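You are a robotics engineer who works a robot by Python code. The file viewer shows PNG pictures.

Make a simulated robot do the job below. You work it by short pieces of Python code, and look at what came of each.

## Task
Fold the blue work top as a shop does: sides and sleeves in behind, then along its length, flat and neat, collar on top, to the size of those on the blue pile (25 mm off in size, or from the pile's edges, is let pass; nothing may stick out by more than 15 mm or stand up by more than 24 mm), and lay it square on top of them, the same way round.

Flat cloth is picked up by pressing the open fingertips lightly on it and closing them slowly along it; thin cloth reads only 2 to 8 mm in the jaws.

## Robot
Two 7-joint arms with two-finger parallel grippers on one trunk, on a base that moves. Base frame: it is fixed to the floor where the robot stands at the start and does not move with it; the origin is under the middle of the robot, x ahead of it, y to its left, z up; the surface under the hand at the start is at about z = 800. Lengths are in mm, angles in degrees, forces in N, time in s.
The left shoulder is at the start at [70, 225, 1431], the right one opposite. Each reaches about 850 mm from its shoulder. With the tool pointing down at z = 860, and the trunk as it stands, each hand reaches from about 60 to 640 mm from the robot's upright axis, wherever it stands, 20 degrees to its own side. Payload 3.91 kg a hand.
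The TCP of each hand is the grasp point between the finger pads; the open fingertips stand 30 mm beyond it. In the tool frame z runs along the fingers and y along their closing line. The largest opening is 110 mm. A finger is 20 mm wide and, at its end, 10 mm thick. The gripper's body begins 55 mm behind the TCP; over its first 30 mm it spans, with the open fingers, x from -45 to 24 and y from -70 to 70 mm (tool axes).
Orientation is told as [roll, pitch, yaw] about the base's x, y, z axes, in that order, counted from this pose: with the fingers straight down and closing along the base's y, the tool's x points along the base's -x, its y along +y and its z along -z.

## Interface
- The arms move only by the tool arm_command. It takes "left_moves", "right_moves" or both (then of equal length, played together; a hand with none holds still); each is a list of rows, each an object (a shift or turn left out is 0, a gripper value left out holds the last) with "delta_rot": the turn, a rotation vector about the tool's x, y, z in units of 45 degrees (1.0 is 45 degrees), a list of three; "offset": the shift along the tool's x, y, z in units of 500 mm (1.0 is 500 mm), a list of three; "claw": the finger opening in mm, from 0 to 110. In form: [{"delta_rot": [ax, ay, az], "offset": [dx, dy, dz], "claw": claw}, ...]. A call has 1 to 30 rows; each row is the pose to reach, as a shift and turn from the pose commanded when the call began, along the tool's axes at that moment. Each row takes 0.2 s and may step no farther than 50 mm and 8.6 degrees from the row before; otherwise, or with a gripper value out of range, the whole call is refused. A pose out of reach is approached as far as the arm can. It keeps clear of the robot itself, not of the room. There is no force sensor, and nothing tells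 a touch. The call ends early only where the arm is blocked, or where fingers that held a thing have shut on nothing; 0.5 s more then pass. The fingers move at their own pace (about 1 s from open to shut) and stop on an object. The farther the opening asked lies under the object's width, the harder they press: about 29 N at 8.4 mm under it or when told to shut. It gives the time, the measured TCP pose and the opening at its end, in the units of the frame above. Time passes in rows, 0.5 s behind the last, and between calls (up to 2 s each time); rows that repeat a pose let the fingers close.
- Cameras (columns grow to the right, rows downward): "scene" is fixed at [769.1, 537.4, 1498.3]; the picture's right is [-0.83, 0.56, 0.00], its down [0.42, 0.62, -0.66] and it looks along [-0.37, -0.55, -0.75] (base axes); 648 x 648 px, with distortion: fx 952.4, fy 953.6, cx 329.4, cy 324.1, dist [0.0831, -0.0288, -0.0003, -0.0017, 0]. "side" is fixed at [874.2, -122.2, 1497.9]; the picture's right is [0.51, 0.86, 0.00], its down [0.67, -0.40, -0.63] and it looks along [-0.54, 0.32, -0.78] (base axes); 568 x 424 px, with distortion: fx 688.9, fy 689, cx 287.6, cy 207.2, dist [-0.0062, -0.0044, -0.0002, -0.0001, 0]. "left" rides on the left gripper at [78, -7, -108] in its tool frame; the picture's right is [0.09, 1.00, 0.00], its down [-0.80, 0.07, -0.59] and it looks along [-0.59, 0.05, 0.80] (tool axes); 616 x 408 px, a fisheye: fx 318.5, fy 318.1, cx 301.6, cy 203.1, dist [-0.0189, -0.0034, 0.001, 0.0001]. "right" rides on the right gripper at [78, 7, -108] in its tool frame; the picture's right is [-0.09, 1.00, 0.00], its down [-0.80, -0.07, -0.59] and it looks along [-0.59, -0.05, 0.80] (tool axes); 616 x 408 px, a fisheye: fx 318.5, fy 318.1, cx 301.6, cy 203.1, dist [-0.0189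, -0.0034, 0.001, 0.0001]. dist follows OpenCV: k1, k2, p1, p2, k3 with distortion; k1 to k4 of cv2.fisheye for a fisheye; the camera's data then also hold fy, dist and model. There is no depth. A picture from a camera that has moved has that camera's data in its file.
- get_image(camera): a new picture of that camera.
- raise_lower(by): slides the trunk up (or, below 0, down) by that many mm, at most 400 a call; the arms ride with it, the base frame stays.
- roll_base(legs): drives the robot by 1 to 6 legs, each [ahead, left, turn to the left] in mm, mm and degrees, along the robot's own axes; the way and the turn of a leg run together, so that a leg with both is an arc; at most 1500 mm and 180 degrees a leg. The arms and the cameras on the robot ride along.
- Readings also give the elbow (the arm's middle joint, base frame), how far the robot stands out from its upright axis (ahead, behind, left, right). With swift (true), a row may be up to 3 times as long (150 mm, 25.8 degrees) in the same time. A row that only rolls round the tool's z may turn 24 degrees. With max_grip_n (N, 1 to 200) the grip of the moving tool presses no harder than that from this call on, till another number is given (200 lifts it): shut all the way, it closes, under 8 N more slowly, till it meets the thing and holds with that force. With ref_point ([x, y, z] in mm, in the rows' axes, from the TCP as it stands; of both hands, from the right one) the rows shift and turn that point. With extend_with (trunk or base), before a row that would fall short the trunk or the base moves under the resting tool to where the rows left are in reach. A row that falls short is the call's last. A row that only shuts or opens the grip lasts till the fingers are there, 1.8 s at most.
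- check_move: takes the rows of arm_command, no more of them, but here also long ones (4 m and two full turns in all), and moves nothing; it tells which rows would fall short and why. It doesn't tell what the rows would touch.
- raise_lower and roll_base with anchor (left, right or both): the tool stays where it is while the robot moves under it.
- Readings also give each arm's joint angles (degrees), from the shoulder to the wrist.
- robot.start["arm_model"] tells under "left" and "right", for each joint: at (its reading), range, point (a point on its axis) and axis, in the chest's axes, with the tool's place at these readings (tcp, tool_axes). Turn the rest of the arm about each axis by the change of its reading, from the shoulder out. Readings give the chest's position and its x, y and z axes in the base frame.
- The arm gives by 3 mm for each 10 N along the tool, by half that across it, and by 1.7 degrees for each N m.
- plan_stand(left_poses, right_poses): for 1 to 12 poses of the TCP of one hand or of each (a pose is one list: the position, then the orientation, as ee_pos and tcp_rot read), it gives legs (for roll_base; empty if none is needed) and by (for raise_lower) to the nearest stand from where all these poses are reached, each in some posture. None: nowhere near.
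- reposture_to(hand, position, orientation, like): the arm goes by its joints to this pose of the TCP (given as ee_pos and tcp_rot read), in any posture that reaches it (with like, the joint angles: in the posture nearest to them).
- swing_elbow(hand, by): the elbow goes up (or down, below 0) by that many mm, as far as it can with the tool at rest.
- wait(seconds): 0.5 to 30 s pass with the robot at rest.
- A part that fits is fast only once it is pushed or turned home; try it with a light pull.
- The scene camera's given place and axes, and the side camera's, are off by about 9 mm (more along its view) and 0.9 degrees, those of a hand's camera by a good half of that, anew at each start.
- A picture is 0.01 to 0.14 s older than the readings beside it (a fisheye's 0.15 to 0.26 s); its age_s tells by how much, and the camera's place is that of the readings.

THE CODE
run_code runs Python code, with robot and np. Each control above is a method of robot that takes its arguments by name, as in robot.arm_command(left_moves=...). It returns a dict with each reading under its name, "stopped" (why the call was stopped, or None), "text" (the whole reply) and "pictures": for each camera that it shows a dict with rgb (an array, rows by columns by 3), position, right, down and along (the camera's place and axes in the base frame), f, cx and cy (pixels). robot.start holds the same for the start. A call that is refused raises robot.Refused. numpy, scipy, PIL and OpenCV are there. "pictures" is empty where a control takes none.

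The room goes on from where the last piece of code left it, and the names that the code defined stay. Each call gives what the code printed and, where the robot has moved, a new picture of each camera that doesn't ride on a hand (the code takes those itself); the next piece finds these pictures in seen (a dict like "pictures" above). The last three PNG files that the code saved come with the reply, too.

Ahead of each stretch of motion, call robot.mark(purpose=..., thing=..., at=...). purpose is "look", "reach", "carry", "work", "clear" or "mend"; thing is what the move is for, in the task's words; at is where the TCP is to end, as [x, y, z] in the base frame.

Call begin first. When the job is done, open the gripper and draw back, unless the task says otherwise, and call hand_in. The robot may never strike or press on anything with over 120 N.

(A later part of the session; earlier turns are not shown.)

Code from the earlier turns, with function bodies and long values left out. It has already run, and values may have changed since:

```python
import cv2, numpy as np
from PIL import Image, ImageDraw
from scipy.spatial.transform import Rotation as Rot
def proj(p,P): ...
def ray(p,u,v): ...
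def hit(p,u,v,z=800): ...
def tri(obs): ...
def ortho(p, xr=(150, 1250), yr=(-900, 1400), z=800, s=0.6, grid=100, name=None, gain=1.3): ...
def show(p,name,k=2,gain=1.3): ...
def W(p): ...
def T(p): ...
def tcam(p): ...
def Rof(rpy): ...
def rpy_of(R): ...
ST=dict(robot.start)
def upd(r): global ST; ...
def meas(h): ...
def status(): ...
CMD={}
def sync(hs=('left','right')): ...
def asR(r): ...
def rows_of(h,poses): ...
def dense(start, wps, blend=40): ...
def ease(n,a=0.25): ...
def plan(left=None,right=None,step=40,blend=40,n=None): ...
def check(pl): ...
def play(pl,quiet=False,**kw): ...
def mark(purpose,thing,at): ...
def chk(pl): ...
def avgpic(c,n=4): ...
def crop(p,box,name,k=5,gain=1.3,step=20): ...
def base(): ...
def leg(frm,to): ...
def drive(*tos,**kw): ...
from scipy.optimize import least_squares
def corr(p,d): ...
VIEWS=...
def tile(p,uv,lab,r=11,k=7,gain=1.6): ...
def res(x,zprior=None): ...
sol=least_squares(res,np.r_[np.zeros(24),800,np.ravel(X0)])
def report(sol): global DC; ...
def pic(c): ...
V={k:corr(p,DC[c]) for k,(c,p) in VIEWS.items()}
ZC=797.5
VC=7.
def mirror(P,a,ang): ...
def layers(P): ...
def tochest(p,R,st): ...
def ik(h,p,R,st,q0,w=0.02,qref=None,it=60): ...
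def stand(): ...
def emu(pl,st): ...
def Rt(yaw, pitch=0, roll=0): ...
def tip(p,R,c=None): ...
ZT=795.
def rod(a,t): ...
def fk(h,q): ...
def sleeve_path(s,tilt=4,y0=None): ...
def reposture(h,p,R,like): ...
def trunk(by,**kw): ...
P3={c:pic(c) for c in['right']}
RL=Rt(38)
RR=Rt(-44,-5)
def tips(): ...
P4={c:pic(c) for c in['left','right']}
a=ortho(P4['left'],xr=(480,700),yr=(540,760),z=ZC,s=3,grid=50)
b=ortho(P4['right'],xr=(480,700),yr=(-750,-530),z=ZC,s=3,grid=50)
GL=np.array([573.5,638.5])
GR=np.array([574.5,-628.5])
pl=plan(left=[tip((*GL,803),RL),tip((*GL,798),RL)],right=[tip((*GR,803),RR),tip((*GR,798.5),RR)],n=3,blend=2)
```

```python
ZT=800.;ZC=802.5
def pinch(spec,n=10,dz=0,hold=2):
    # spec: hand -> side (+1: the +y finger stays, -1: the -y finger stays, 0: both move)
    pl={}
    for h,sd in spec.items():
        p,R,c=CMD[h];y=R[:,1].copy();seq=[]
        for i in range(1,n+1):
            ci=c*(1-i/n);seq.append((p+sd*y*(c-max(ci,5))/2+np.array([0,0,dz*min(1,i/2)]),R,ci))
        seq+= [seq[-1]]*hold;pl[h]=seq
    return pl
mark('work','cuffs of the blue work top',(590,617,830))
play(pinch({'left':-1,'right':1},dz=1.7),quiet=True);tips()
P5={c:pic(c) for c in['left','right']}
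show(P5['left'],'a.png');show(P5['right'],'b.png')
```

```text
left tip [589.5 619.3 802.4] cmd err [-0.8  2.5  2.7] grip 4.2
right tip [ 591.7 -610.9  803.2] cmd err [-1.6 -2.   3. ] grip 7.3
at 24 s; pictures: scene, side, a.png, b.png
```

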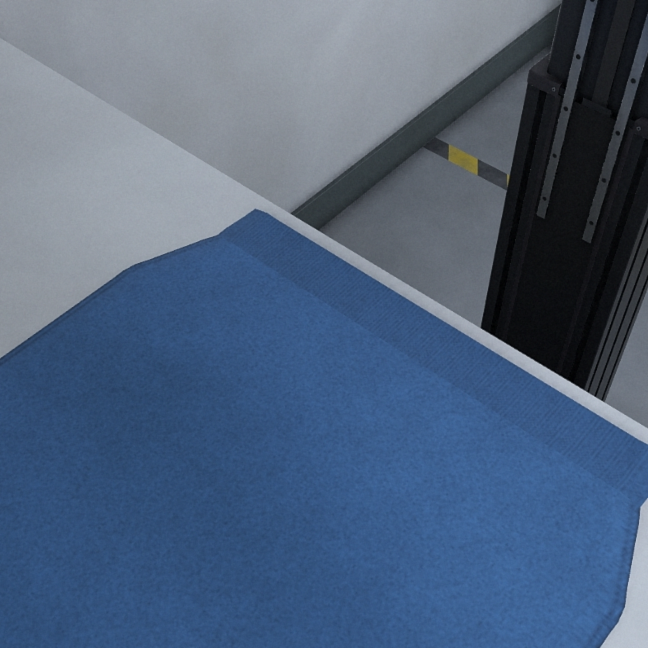

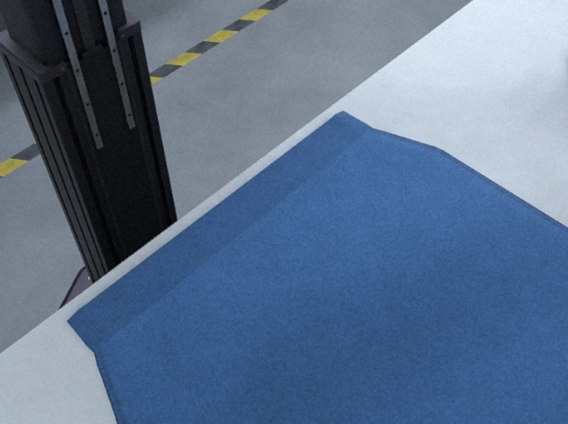

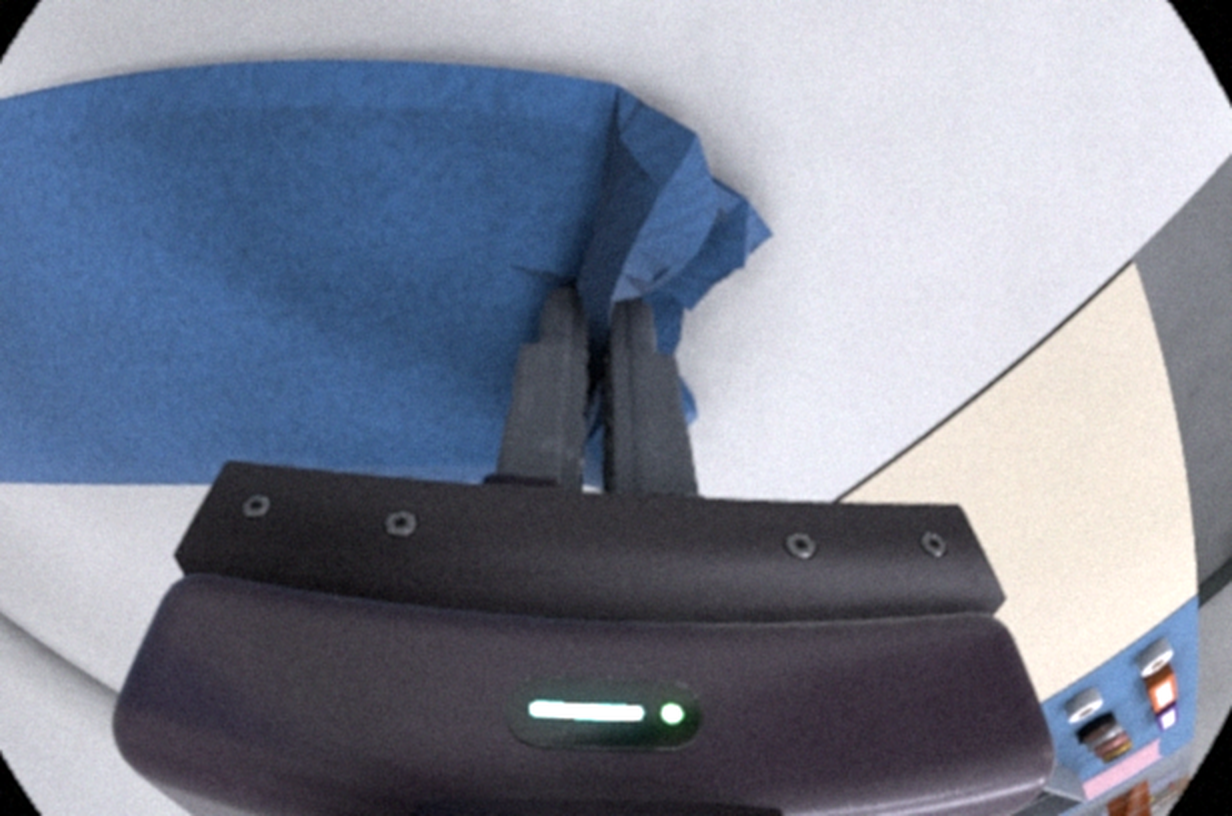

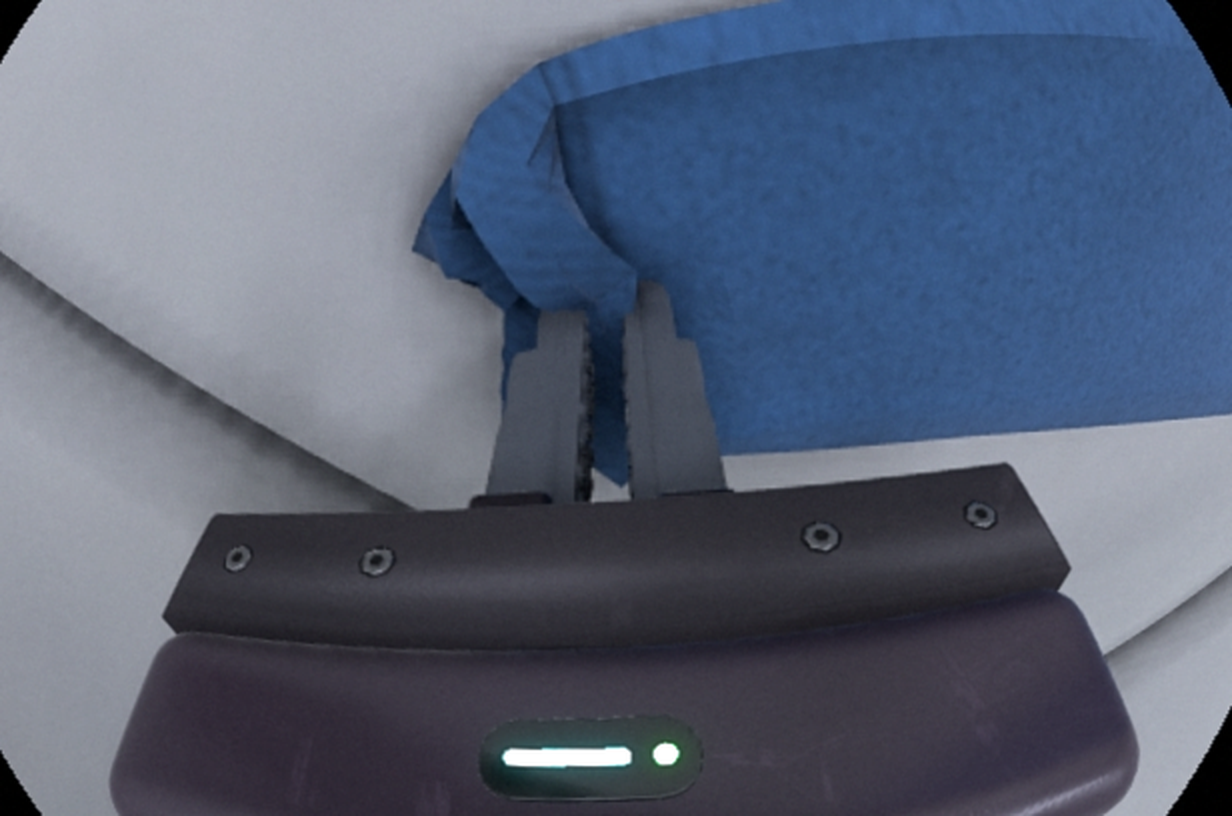

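```python
def sleeve_path(s,g,y0,tilt=4,pm=1.0):
    g=np.array(g,float);a=np.array([743,VC+s*278]);e=mirror(g[None],a,-s*tilt)[0];y1=-2*s*tilt-y0;w=[]
    for f,h,pi,ro in[(0.02,30,-3,0),(0.16,135,-15,0),(0.33,215,-26,0),(0.5,250,-32,0),(0.67,215,-28,3),(0.83,135,-20,10),(0.96,45,-12,18),(0.995,17,-10,20)]:
        p=g+(e-g)*f;w.append(tip((p[0],p[1],ZT+h),Rt(y0+(y1-y0)*f,pi*pm,s*ro)))
    return e,w
el,wl=sleeve_path(1,(590,618),38);er,wr=sleeve_path(-1,(592,-610),-42,pm=0.7)
plL=plan(left=wl,step=36,blend=30);plR=plan(right=wr,step=36,blend=30)
print(el,er,len(plL['left']),chk(plL),chk(plR),sep='\n')
```

```text
[545.14434286 -23.46578244]
[546.28984039  43.68573706]
29
every row is in reach
every row is in reach
at 24 s; pictures: scene, side
```

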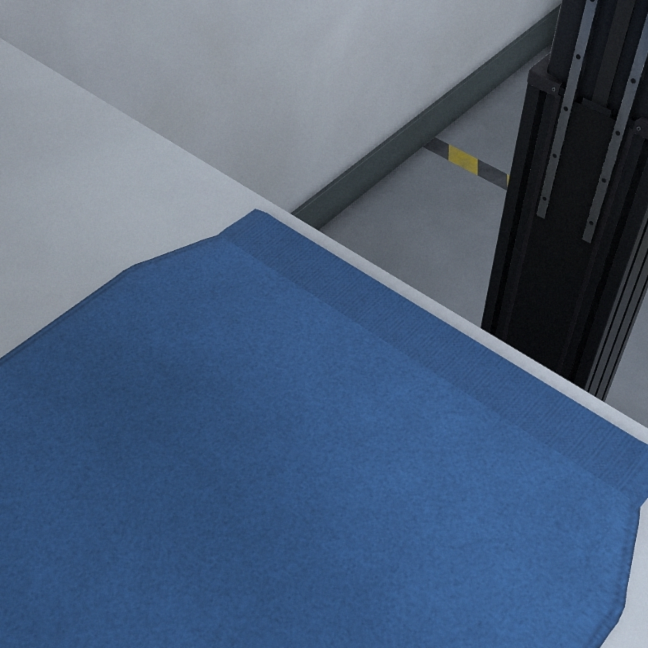

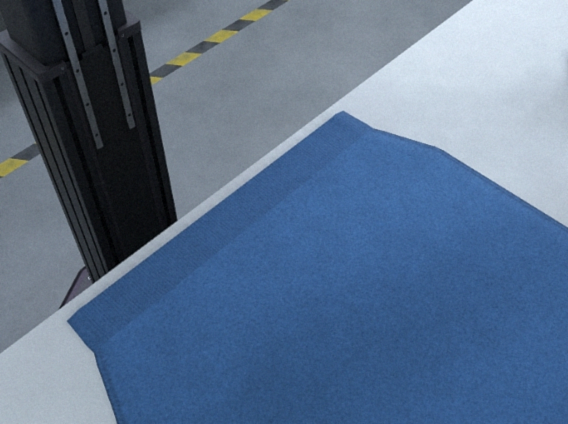

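```python
mark('work','left sleeve of the blue work top',plL['left'][-1][0])
play(plL);tips()
P6={c:pic(c) for c in['left','right','scene','side']}
show(P6['left'],'a.png');show(P6['right'],'b.png')
```

```text
left [532.8 -24.4 845.4] [ 19.8 -10.  -45.8] grip 4.2 q [55.5, 0.6, -111.9, 77.5, -63.6, -51.1, 124.6] elbow [ 491.  212. 1220.]
right [ 591.5 -608.1  833.1] [ -0.2  -4.6 -44.3] grip 3.4 q [40.0, 49.0, -54.2, 21.9, -55.1, -6.4, 94.2] elbow [ 383. -436. 1243.]
t 31.2 base [173.4   4.6] -0.7 chest z 1395.7 stopped None
left tip [543.5 -20.9 817.6] cmd err [-1.8 -0.5  0.6] grip 4.2
right tip [ 593.1 -609.9  803.2] cmd err [-0.3 -1.2  3. ] grip 3.4
at 31 s; pictures: scene, side, a.png, b.png
```

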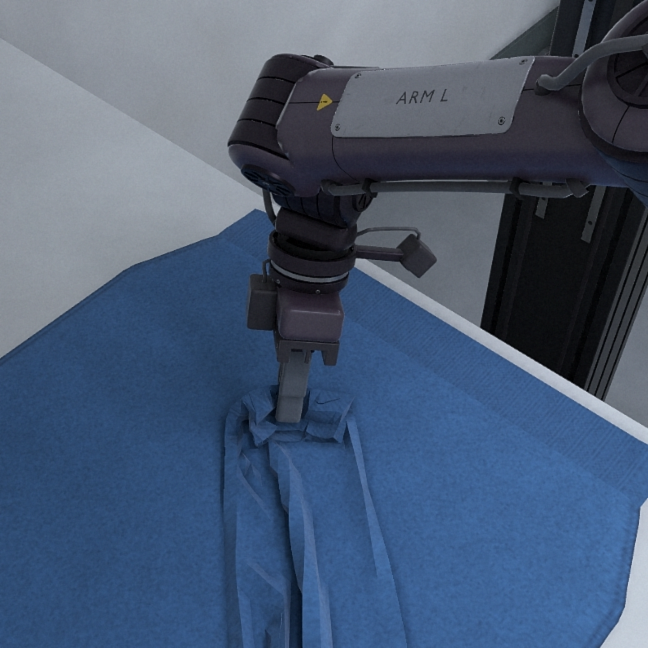

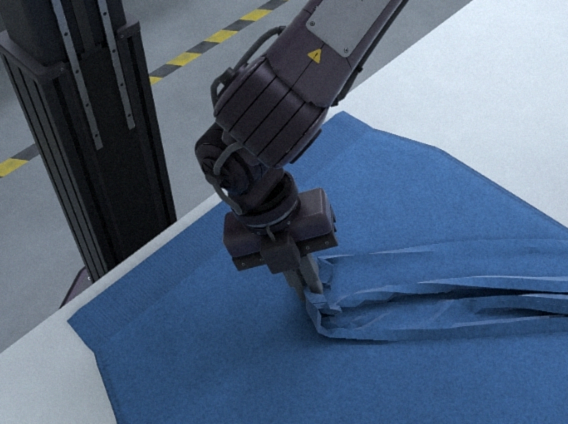

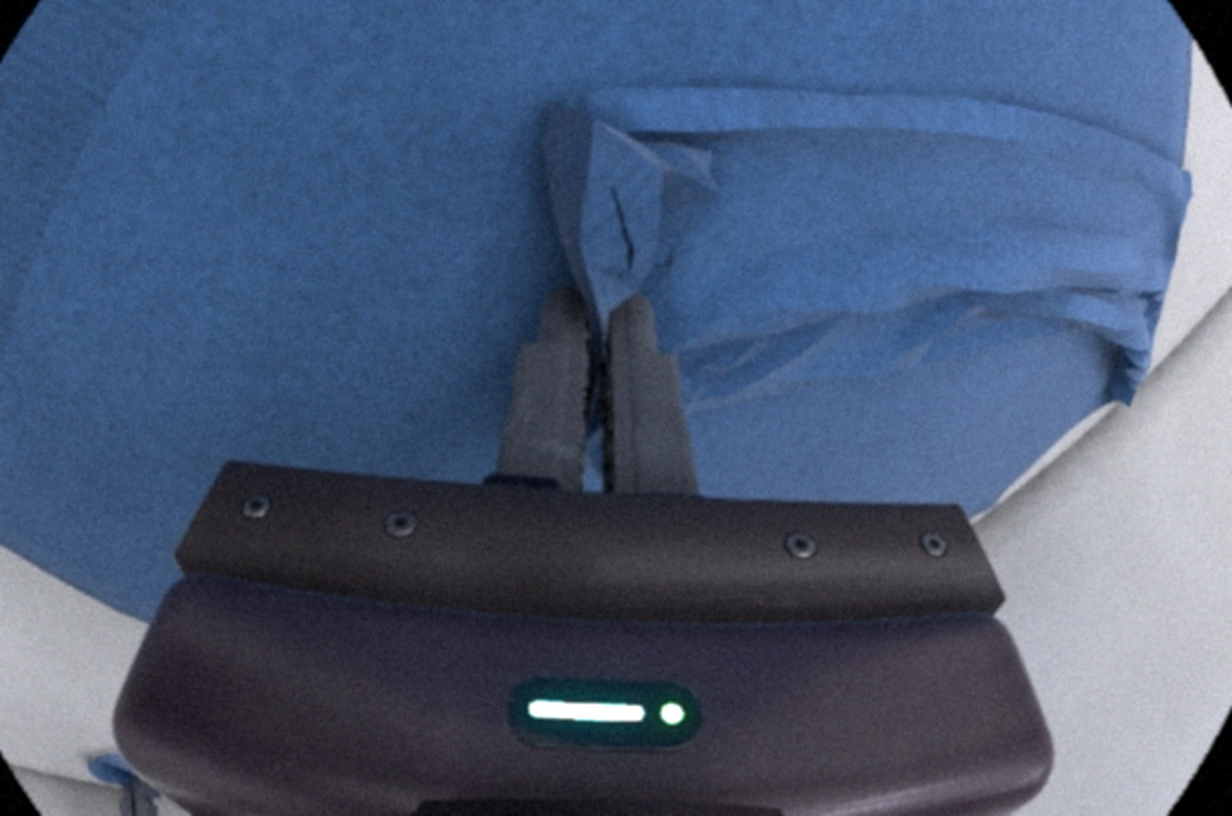

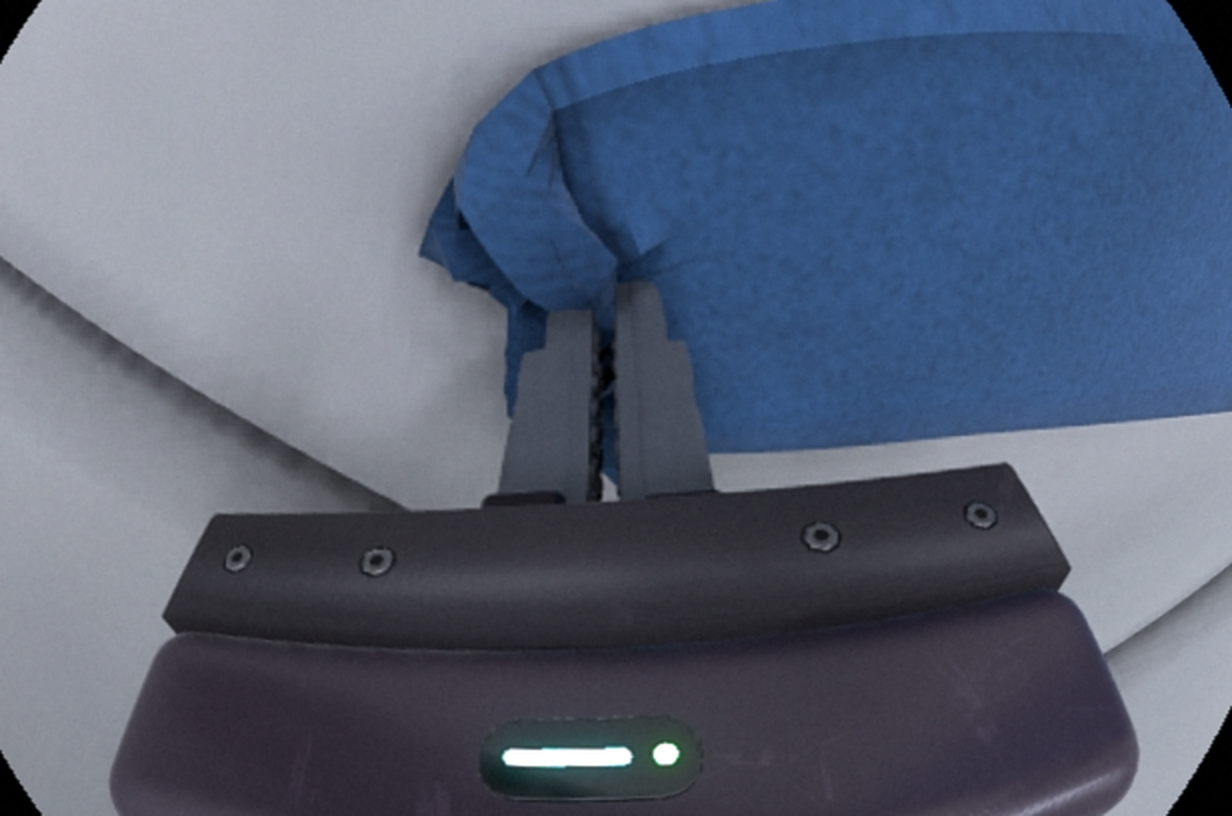

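```python
ortho(P6['left'],xr=(340,1100),yr=(-300,480),z=806,s=1.3,grid=50,name='a.png',gain=1.6)
crop(P6['left'],(420,50,616,260),'b.png',k=5,gain=1.8)
crop(P6['scene'],(180,360,440,648),'c.png',k=3.5,gain=1.8)
```

```text
at 31 s; pictures: a.png, b.png, c.png
```

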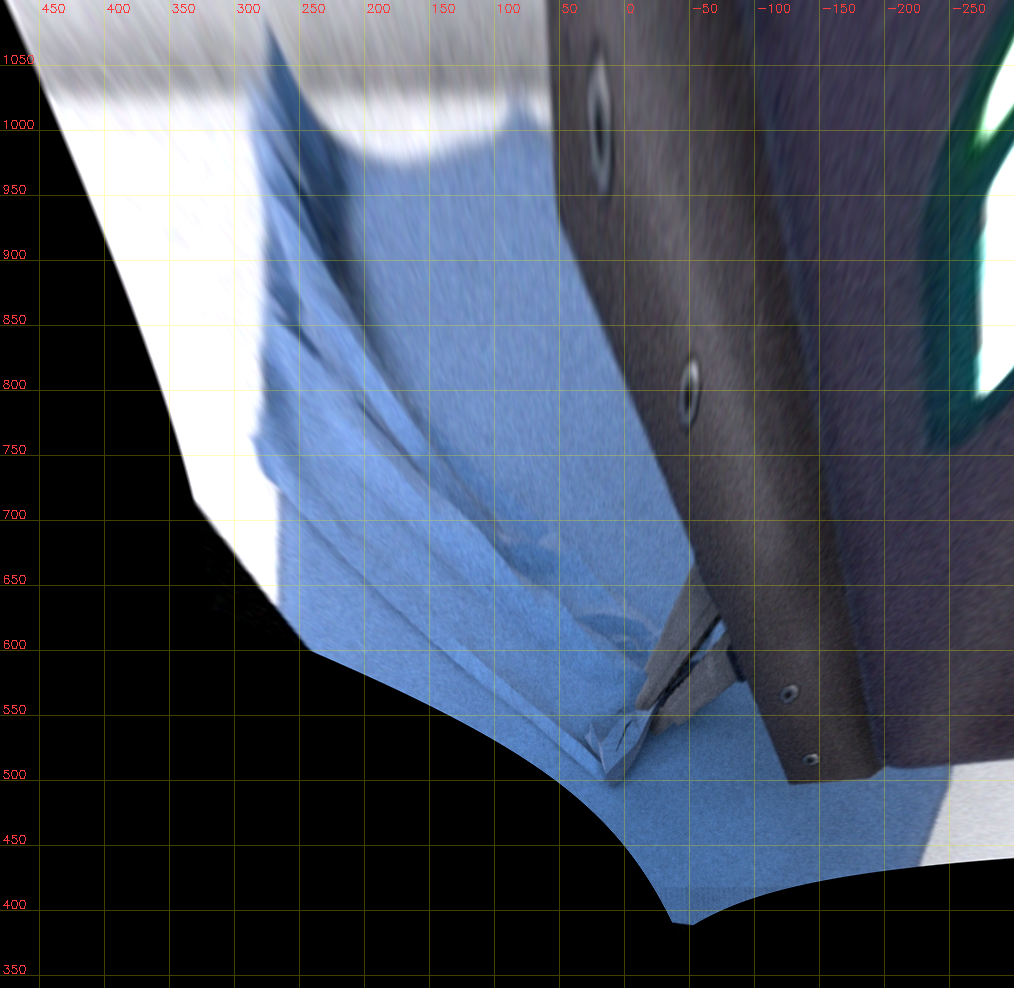

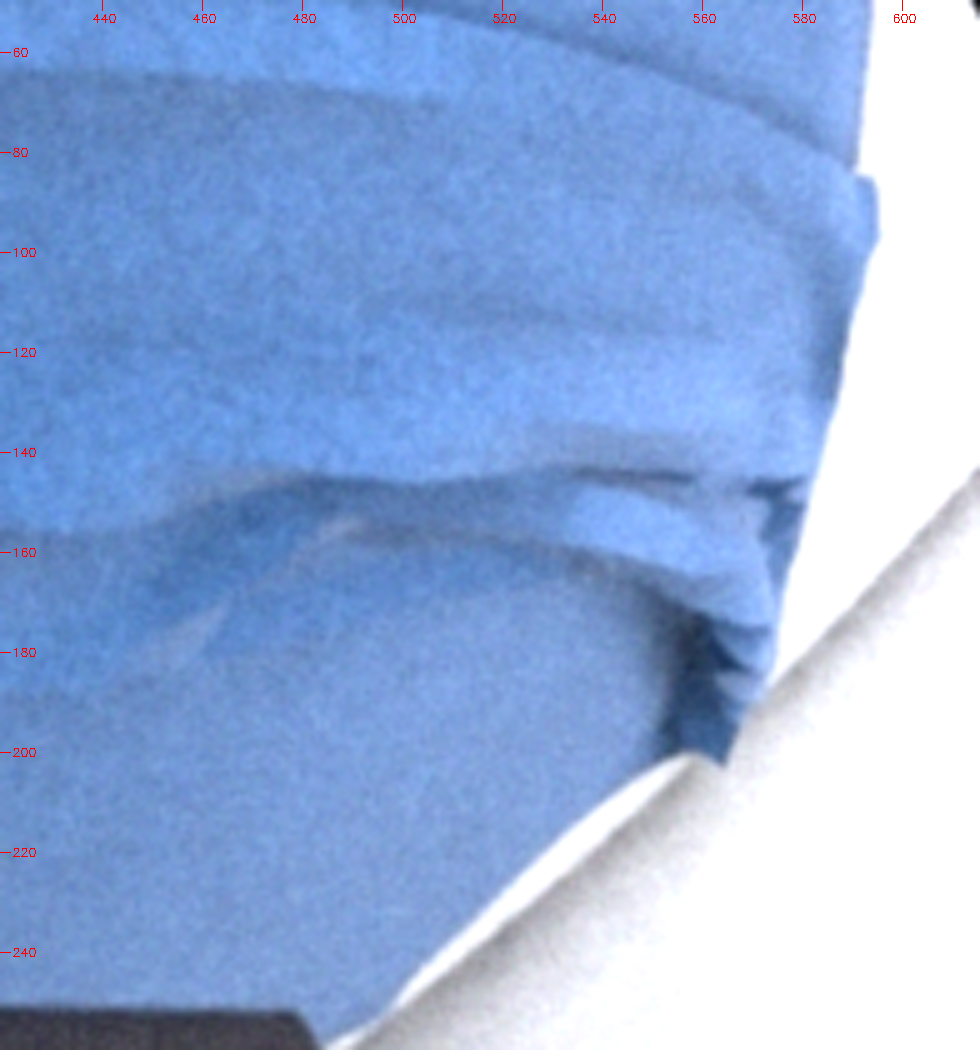

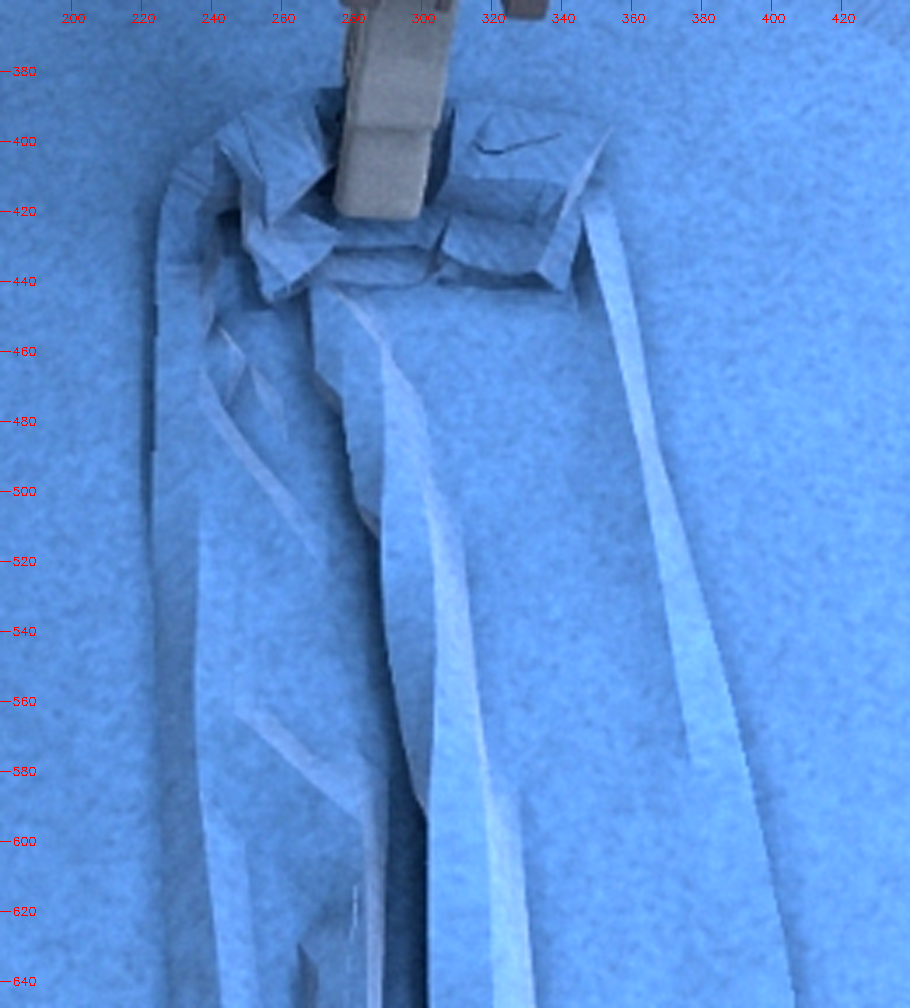

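```python
p,R,c=CMD['left'];fw=-R[:,1].copy();fw[2]=0;fw/=np.linalg.norm(fw)
seq=[(p+[0,0,1],R,20),(p+[0,0,3],R,40),(p+fw*8+[0,0,5],R,50),(p+fw*25+[0,0,8],R,50),(p+fw*45+[0,0,18],R,50)]
save=CMD['left'];CMD['left']=list(seq[-1])
rest=plan(left=[(p+fw*50+[0,0,70],Rt(-42,-10,14),60),((560,150,1060),Rt(-15,-12),90),((580,330,1080),Rt(-5,-12),110)],step=42)['left']
CMD['left']=save
pl={'left':seq+rest};print(len(pl['left']),chk(pl))
mark('clear','left sleeve of the blue work top',(580,330,1080))
play(pl)
P7={c:pic(c) for c in['left','scene','side']}
show(P7['left'],'a.png',gain=1.6)
ortho(P7['left'],xr=(450,1100),yr=(-300,480),z=806,s=1.4,grid=50,name='b.png',gain=1.6)
```

```text
20 every row is in reach
left [ 580.2  330.4 1080.1] [ -0.  -11.7  -5.5] grip 109.0 q [86.4, 81.7, -97.9, 122.9, -70.9, -13.4, 124.3] elbow [ 314.  524. 1389.]
right [ 591.3 -607.9  833.2] [ -0.3  -4.8 -44.4] grip 3.4 q [40.0, 49.0, -54.1, 21.8, -54.9, -6.4, 94.2] elbow [ 383. -436. 1243.]
t 36.2 base [173.4   4.6] -0.7 chest z 1395.2 stopped None
at 36 s; pictures: scene, side, a.png, b.png
```

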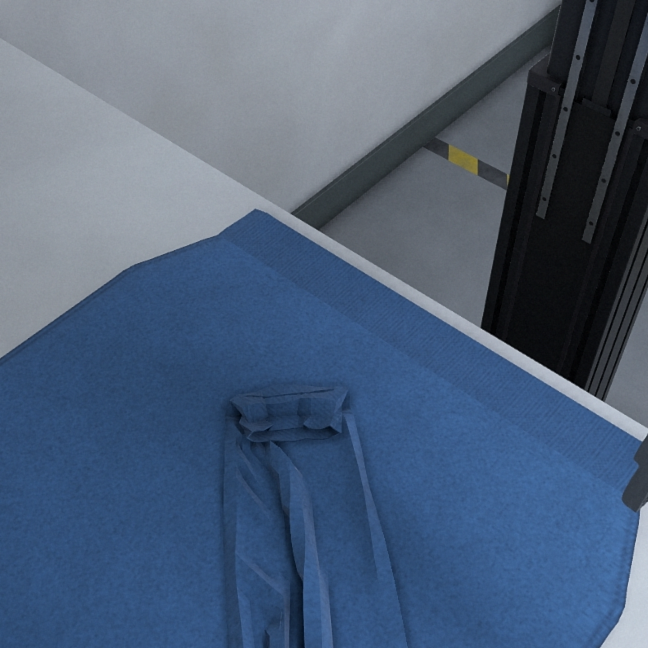

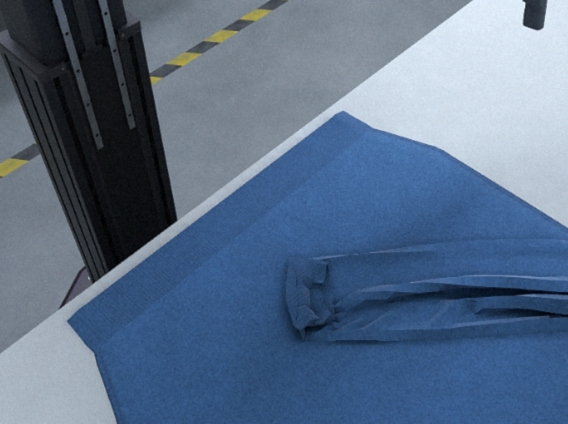

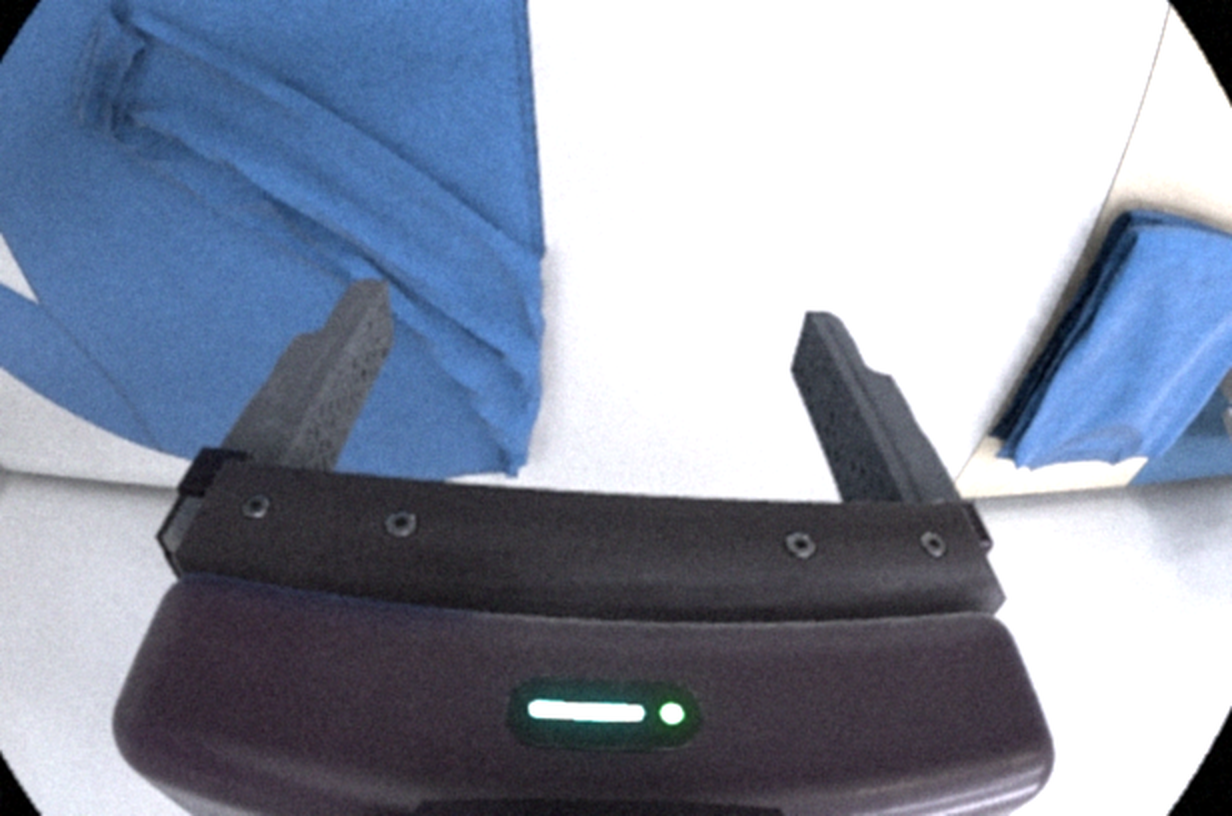

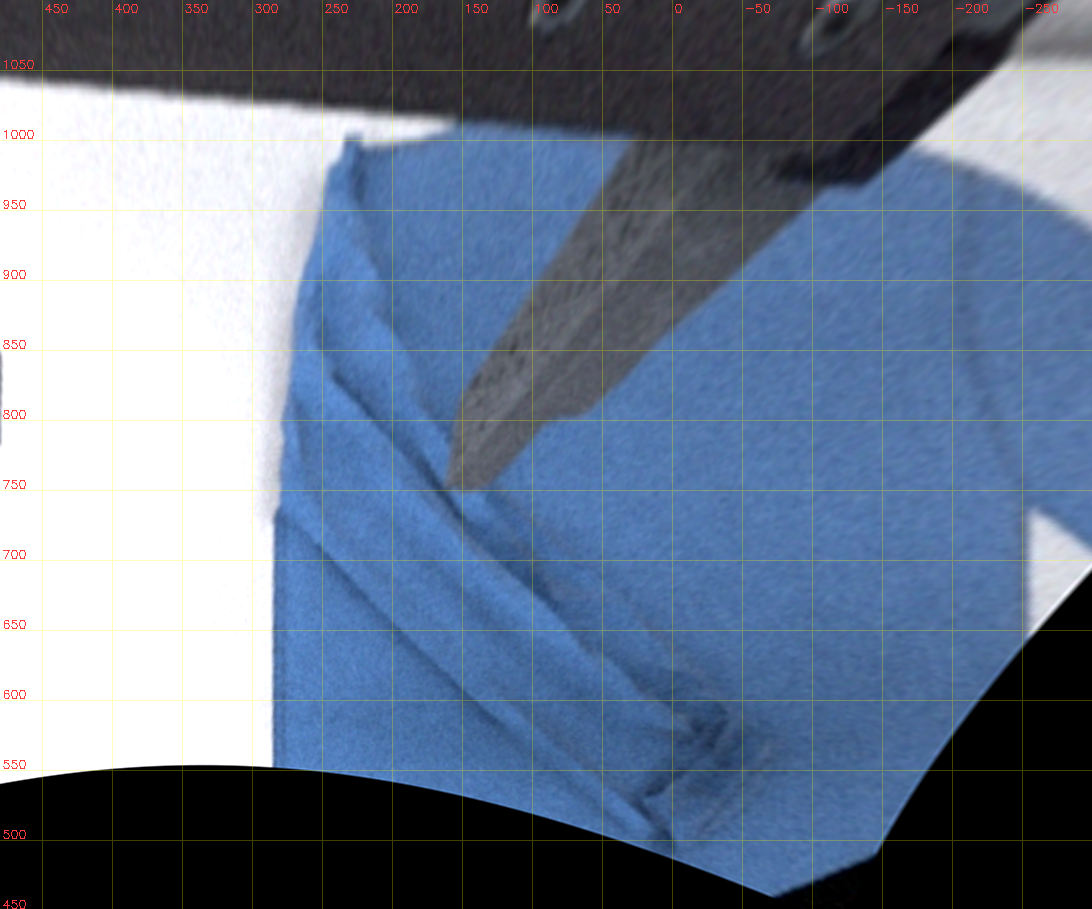

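```python
sol=least_squares(res,sol.x,kwargs={'zprior':802.0});OLD=dict(DC);report(sol)
def recal(p,c): 
    d=OLD[c];q=dict(p);B=np.array([p['right'],p['down'],p['along']]).T@Rot.from_rotvec(np.radians(d[3:])).as_matrix().T
    q['right'],q['down'],q['along']=B.T;q['position']=p['position']-B@d[:3];return corr(q,DC[c])
V={k:corr(p,DC[c]) for k,(c,p) in VIEWS.items()}
P7={c:avgpic(c) for c in['left','scene','side']}
a=crop(P7['scene'],(210,365,370,485),None,k=4.5,gain=1.9);b=crop(P7['side'],(260,235,380,355),None,k=4.5,gain=1.9)
Image.fromarray(np.hstack([a,b])).save('a.png')
```

```text
left [ 2.48  0.2  -5.28 -0.4  -0.16  0.19]
right [-0.83  1.99  3.06 -0.14  0.01  0.25]
scene [-0.34  4.23  4.75 -0.58  0.11 -0.04]
side [ 1.22 -0.26  3.73 -0.15  0.2   0.07]
zc 801.3008466021475 +- 0.6446970837513312 cost 21.366568549300478
hemR [ 359.5 -232.9  802.1]
hemL [359.6 247.2 801.5]
ribR [ 413.5 -235.5  801.2]
sideR [ 499.5 -268.9  799.6]
sideL [498.6 284.2 801.7]
ribL [412.3 251.5 800.8]
pitR [ 743.4 -268.9  800.1]
pitL [741.1 283.9 801.2]
neckL [1058.7   90.2  801. ]
cuffLo [579.3 696.4 801.2]
_tcorner [1072.2 -711.   797.3]
_t2 [ 448.6 1068.1  798.3]
*fl [ 951.6 1009.2  829.8]
*nl [ 644.9 1009.8  833.2]
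*nr [657.3 734.8 827.8]
*neck [972.  798.9 830. ]
*sp1 [ 570.4 1122.4  804.2]
*sp2 [ 499.  1124.1  801.9]
at 36 s; pictures: a.png
```

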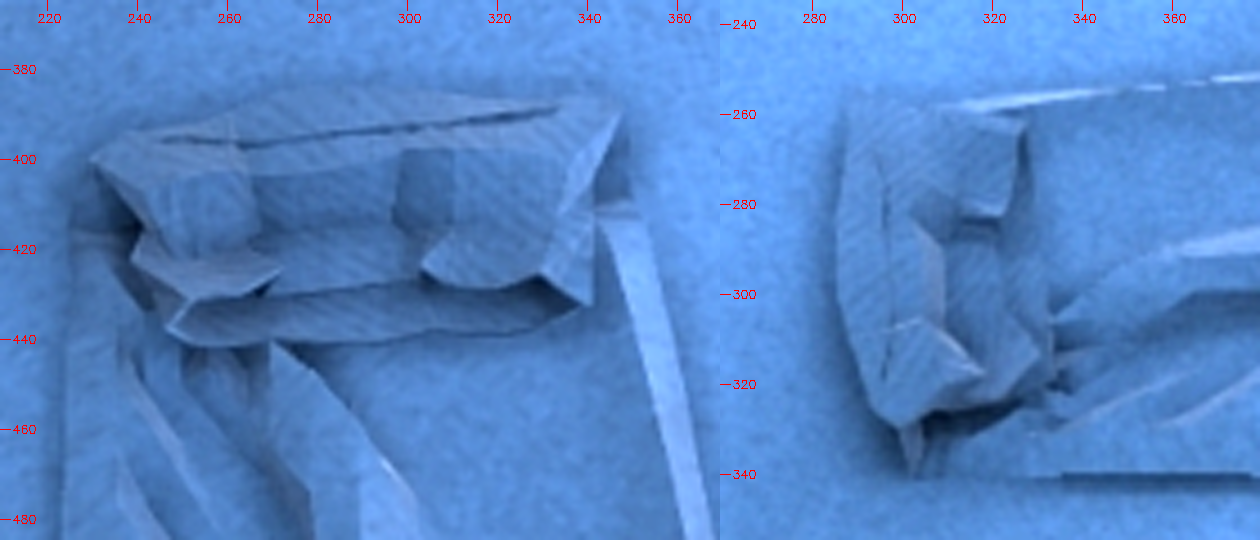

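```python
S,D=P7['scene'],P7['side']
for a,b in[((303,424),(323,283)),((341,432),(326,261)),((230,400),(299,329)),((272,424),(318,317)),((239,422),(302,306)),((347,389),(288,258)),((270,441),(334,304)),((246,438),(315,325)),((333,389),(294,268))]:
    X,e=tri([(S,*a),(D,*b)]);print(a,b,np.round(X,1),e)
a=ortho(S,xr=(450,750),yr=(-120,180),z=808,s=2.2,grid=50,gain=1.8);b=ortho(D,xr=(450,750),yr=(-120,180),z=808,s=2.2,grid=50,gain=1.8)
Image.fromarray(np.hstack([a,b])).save('a.png')
```

```text
(303, 424) (323, 283) [542.3  -1.1 819.9] [array([-0.8,  0.9]), array([-0.5, -0.7])]
(341, 432) (326, 261) [523.4  26.5 814.9] [array([ 0.1, -0.1]), array([0.1, 0.1])]
(230, 400) (299, 329) [564.9 -65.  822. ] [array([-0.2,  0.2]), array([-0.1, -0.2])]
(272, 424) (318, 317) [557.  -29.3 803.2] [array([-4.9,  5.1]), array([-3.1, -4.3])]
(239, 422) (302, 306) [561.9 -44.8 822.3] [array([ 10.1, -11.7]), array([7.4, 9.3])]
(347, 389) (288, 258) [ 4.850e+02 -1.000e-01  8.123e+02] [array([-0.9,  1.1]), array([-0.6, -0.8])]
(270, 441) (334, 304) [570.4 -12.3 816.9] [array([ 0.2, -0.3]), array([0.2, 0.2])]
(246, 438) (315, 325) [569.7 -39.8 798.2] [array([ 2.7, -2.9]), array([1.9, 2.4])]
(333, 389) (294, 268) [499.2  -6.9 817.1] [array([-3.1,  3.5]), array([-1.9, -2.9])]
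at 36 s; pictures: a.png
```

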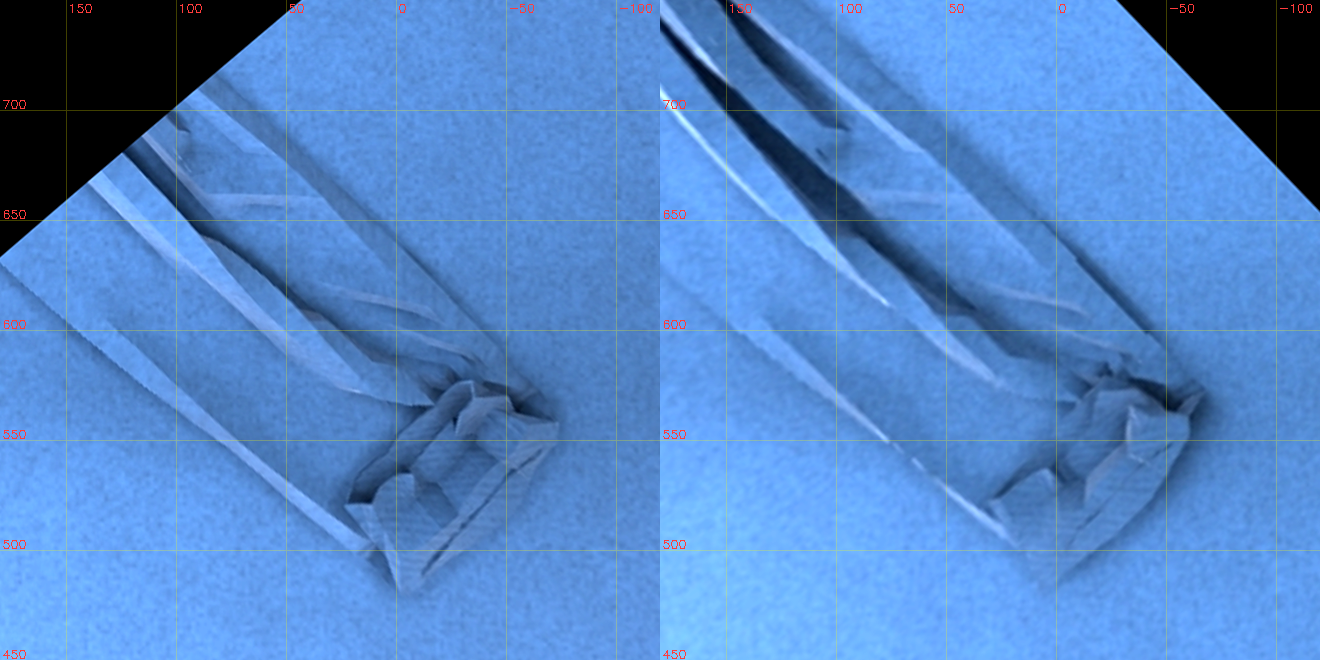

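```python
fw=np.array([-0.72,-0.69]);s0=np.array([567.,2.]);Rs=Rt(40,-5)
a=plan(left=[tip((590,60,900),Rt(30,-8),40),tip((*(s0-fw*8),835),Rs,30),tip((*s0,810),Rs,30)],step=42,blend=20)['left']
b=[tip((*(s0+fw*d),z),Rs,30) for d,z in[(8,809),(18,808.5),(28,808),(38,807.5),(48,807),(58,807),(68,807),(78,807),(88,807),(98,808),(108,813),(116,830)]]
save=CMD['left'];CMD['left']=list(b[-1])
c=plan(left=[((490,-60,930),Rt(35,-8),40),((560,150,1050),Rt(10,-12),60),((580,330,1080),Rt(-5,-12),60)],step=42)['left'];CMD['left']=save
print(chk({'left':a+b+c}),len(a+b),len(c))
mark('mend','left cuff of the blue work top',b[-2][0])
play({'left':a+b});tips()
```

```text
left hand would fall short: row 6, 7, 8, 9, 26, 27, 28, 29, 30 (row 6: joint 5, 7 at its end (1 is at the shoulder); short by 40.0 mm and 5.0 degrees; another posture of the arm reaches the last pose; with extend_with the robot looks for a place from which the rows are in reach) 25 15
left [585.1 128.5 965.9] [-0.3 -8.8 20.6] grip 48.9 q [53.2, 36.3, -78.0, 103.5, -84.1, -39.5, 173.2] elbow [ 456.  390. 1248.]
right [ 591.4 -608.1  833.1] [ -0.3  -4.7 -44.3] grip 3.4 q [40.0, 49.0, -54.1, 21.7, -55.0, -6.3, 94.1] elbow [ 383. -436. 1243.]
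t 38.4 base [173.4   4.7] -0.6 chest z 1395.6 stopped None
left tip [589.5 130.  936.3] cmd err [103.6 208.3 106. ] grip 48.9
right tip [ 593.  -609.9  803.2] cmd err [-0.4 -1.2  3. ] grip 3.4
at 38 s; pictures: scene, side
```

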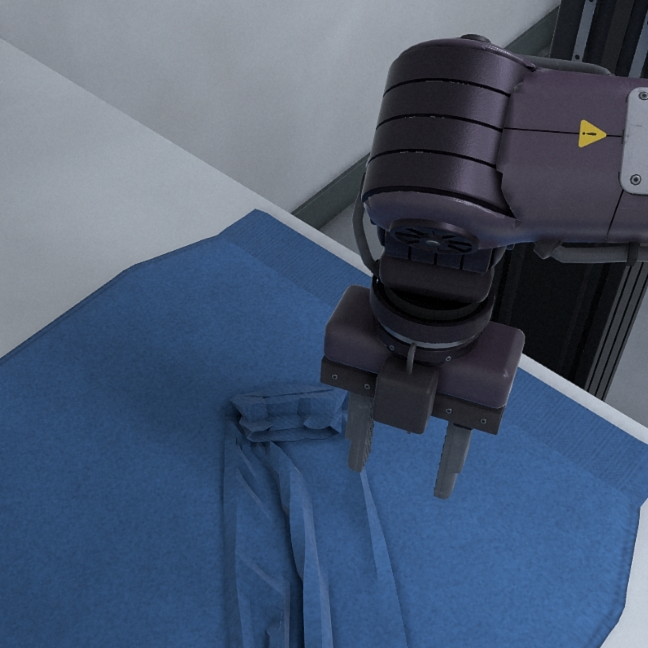

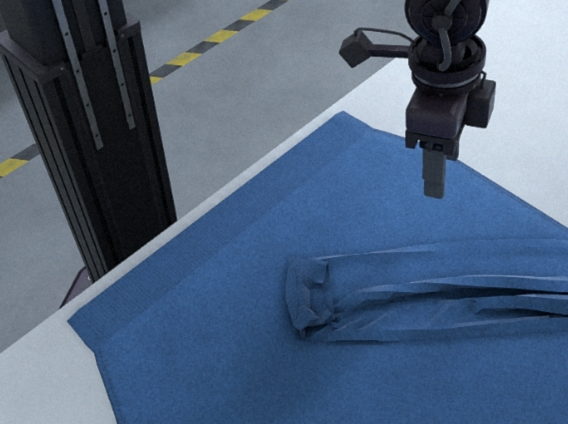

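```python
print(ST['text'][:600])
sync(['left']);CMD['left'][2]=49.
_play=play
def play(pl,quiet=False,force=False,**kw):
    t=chk(pl)
    if 'every row is in reach' not in t and not force: raise RuntimeError(t)
    n=len(next(iter(pl.values())));k=int(np.ceil(n/30));edges=np.linspace(0,n,k+1).round().astype(int)
    for a,b in zip(edges[:-1],edges[1:]):
        r=_play({h:v[a:b] for h,v in pl.items()},quiet=True,**kw)
        bad=[h for h in pl if np.linalg.norm(meas(h)[0]-CMD[h][0])>12]
        if r['stopped'] or bad:
            print('SHORT',bad,r['text'][:500]);sync(list(pl));status();raise RuntimeError('short')
    if not quiet: status()
    return r
for yaw in(10,0):
    Rs=Rt(yaw,-5)
    a=plan(left=[tip((*(s0-fw*8),840),Rs,34),tip((*s0,810),Rs,34)],step=40,blend=20)['left']
    b=[tip((*(s0+fw*d),z),Rs,34) for d,z in[(8,809),(18,808.5),(28,808),(38,807.5),(48,807),(58,807),(68,807),(78,807),(88,807),(98,808),(108,813),(116,830)]]
    t=chk({'left':a+b});print(yaw,t)
    if 'every' in t: break
```

```text
t: 38.4
left_ee_pos: [531.9, 275.6, 965.9]
left_tcp_rot: [-0.3, -8.8, 35.6]
left_grip_width: 48.9
left_joint angles: [53.2, 36.3, -78.0, 103.5, -84.1, -39.5, 173.2]
left_elbow: [339.0, 495.0, 1248.0]
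left hand out of reach, approached as far as the arm can: row 8 (row 8: joint 5, 7 at its end (1 is at the shoulder); short by 40.0 mm and 5.0 degrees)
right_ee_pos: [728.6, -434.3, 833.1]
right_tcp_rot: [-0.3, -4.7, -29.3]
right_grip_width: 3.4
right_joint angles: [40.0, 49.0, -54.1, 21.7, -55.0, -6.3, 94.1]
right_elbow: [483.0, -322.0, 1243.0]
left joints allow a turn about the tool's z of: [360
10 every row is in reach
at 38 s; pictures: scene, side
```

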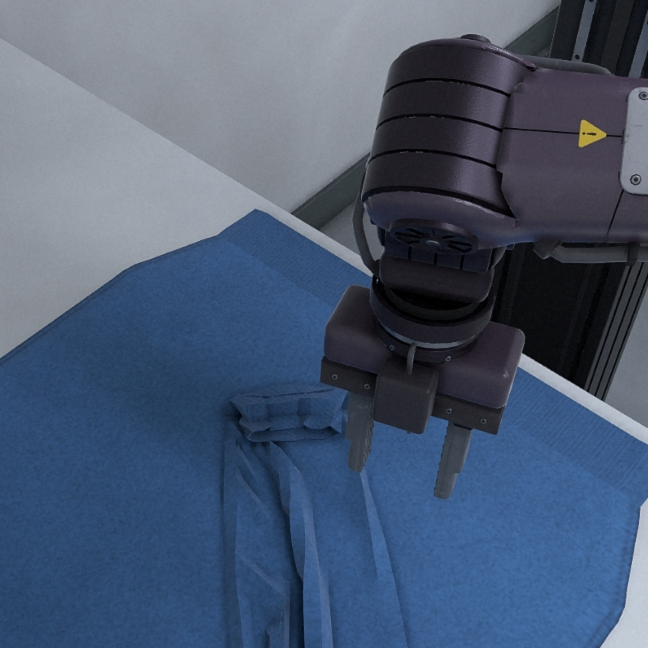

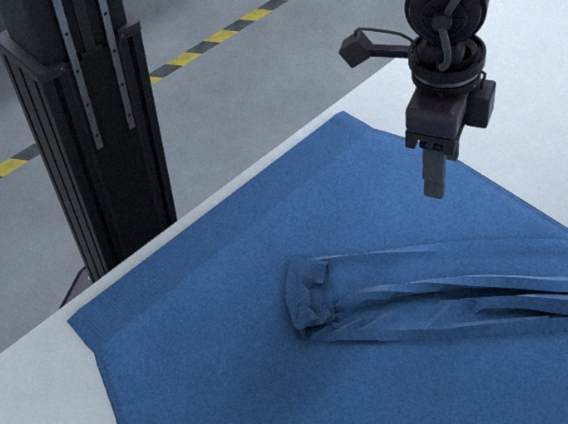

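```python
s0=np.array([574.,9.])
mark('mend','left cuff of the blue work top',(500,-62,837))
play(plan(left=[tip((*(s0-fw*10),850),Rs,34)],step=40),quiet=True);tips()
if np.linalg.norm(meas('left')[0]-CMD['left'][0])>1.2: sync(['left'])
b=[tip((*(s0+fw*d),z),Rs,34) for d,z in[(-7,832),(-3,817),(3,810.5),(12,809.5),(22,809),(32,808.5),(42,808),(52,807.5),(62,807.5),(72,807.5),(82,807.5),(92,807.5),(102,807.5),(112,809),(120,816),(126,835)]]
play({'left':b},quiet=True);tips()
show(pic('left'),'a.png',gain=1.6)
```

```text
left tip [581.   15.  851.4] cmd err [-0.2 -0.8  1.4] grip 33.1
right tip [ 593.1 -609.9  803.2] cmd err [-0.3 -1.2  3. ] grip 3.4
left tip [484.2 -77.9 835.9] cmd err [0.8 0.1 0.9] grip 33.1
right tip [ 593.1 -609.9  803.2] cmd err [-0.3 -1.2  3. ] grip 3.4
at 44 s; pictures: scene, side, a.png
```

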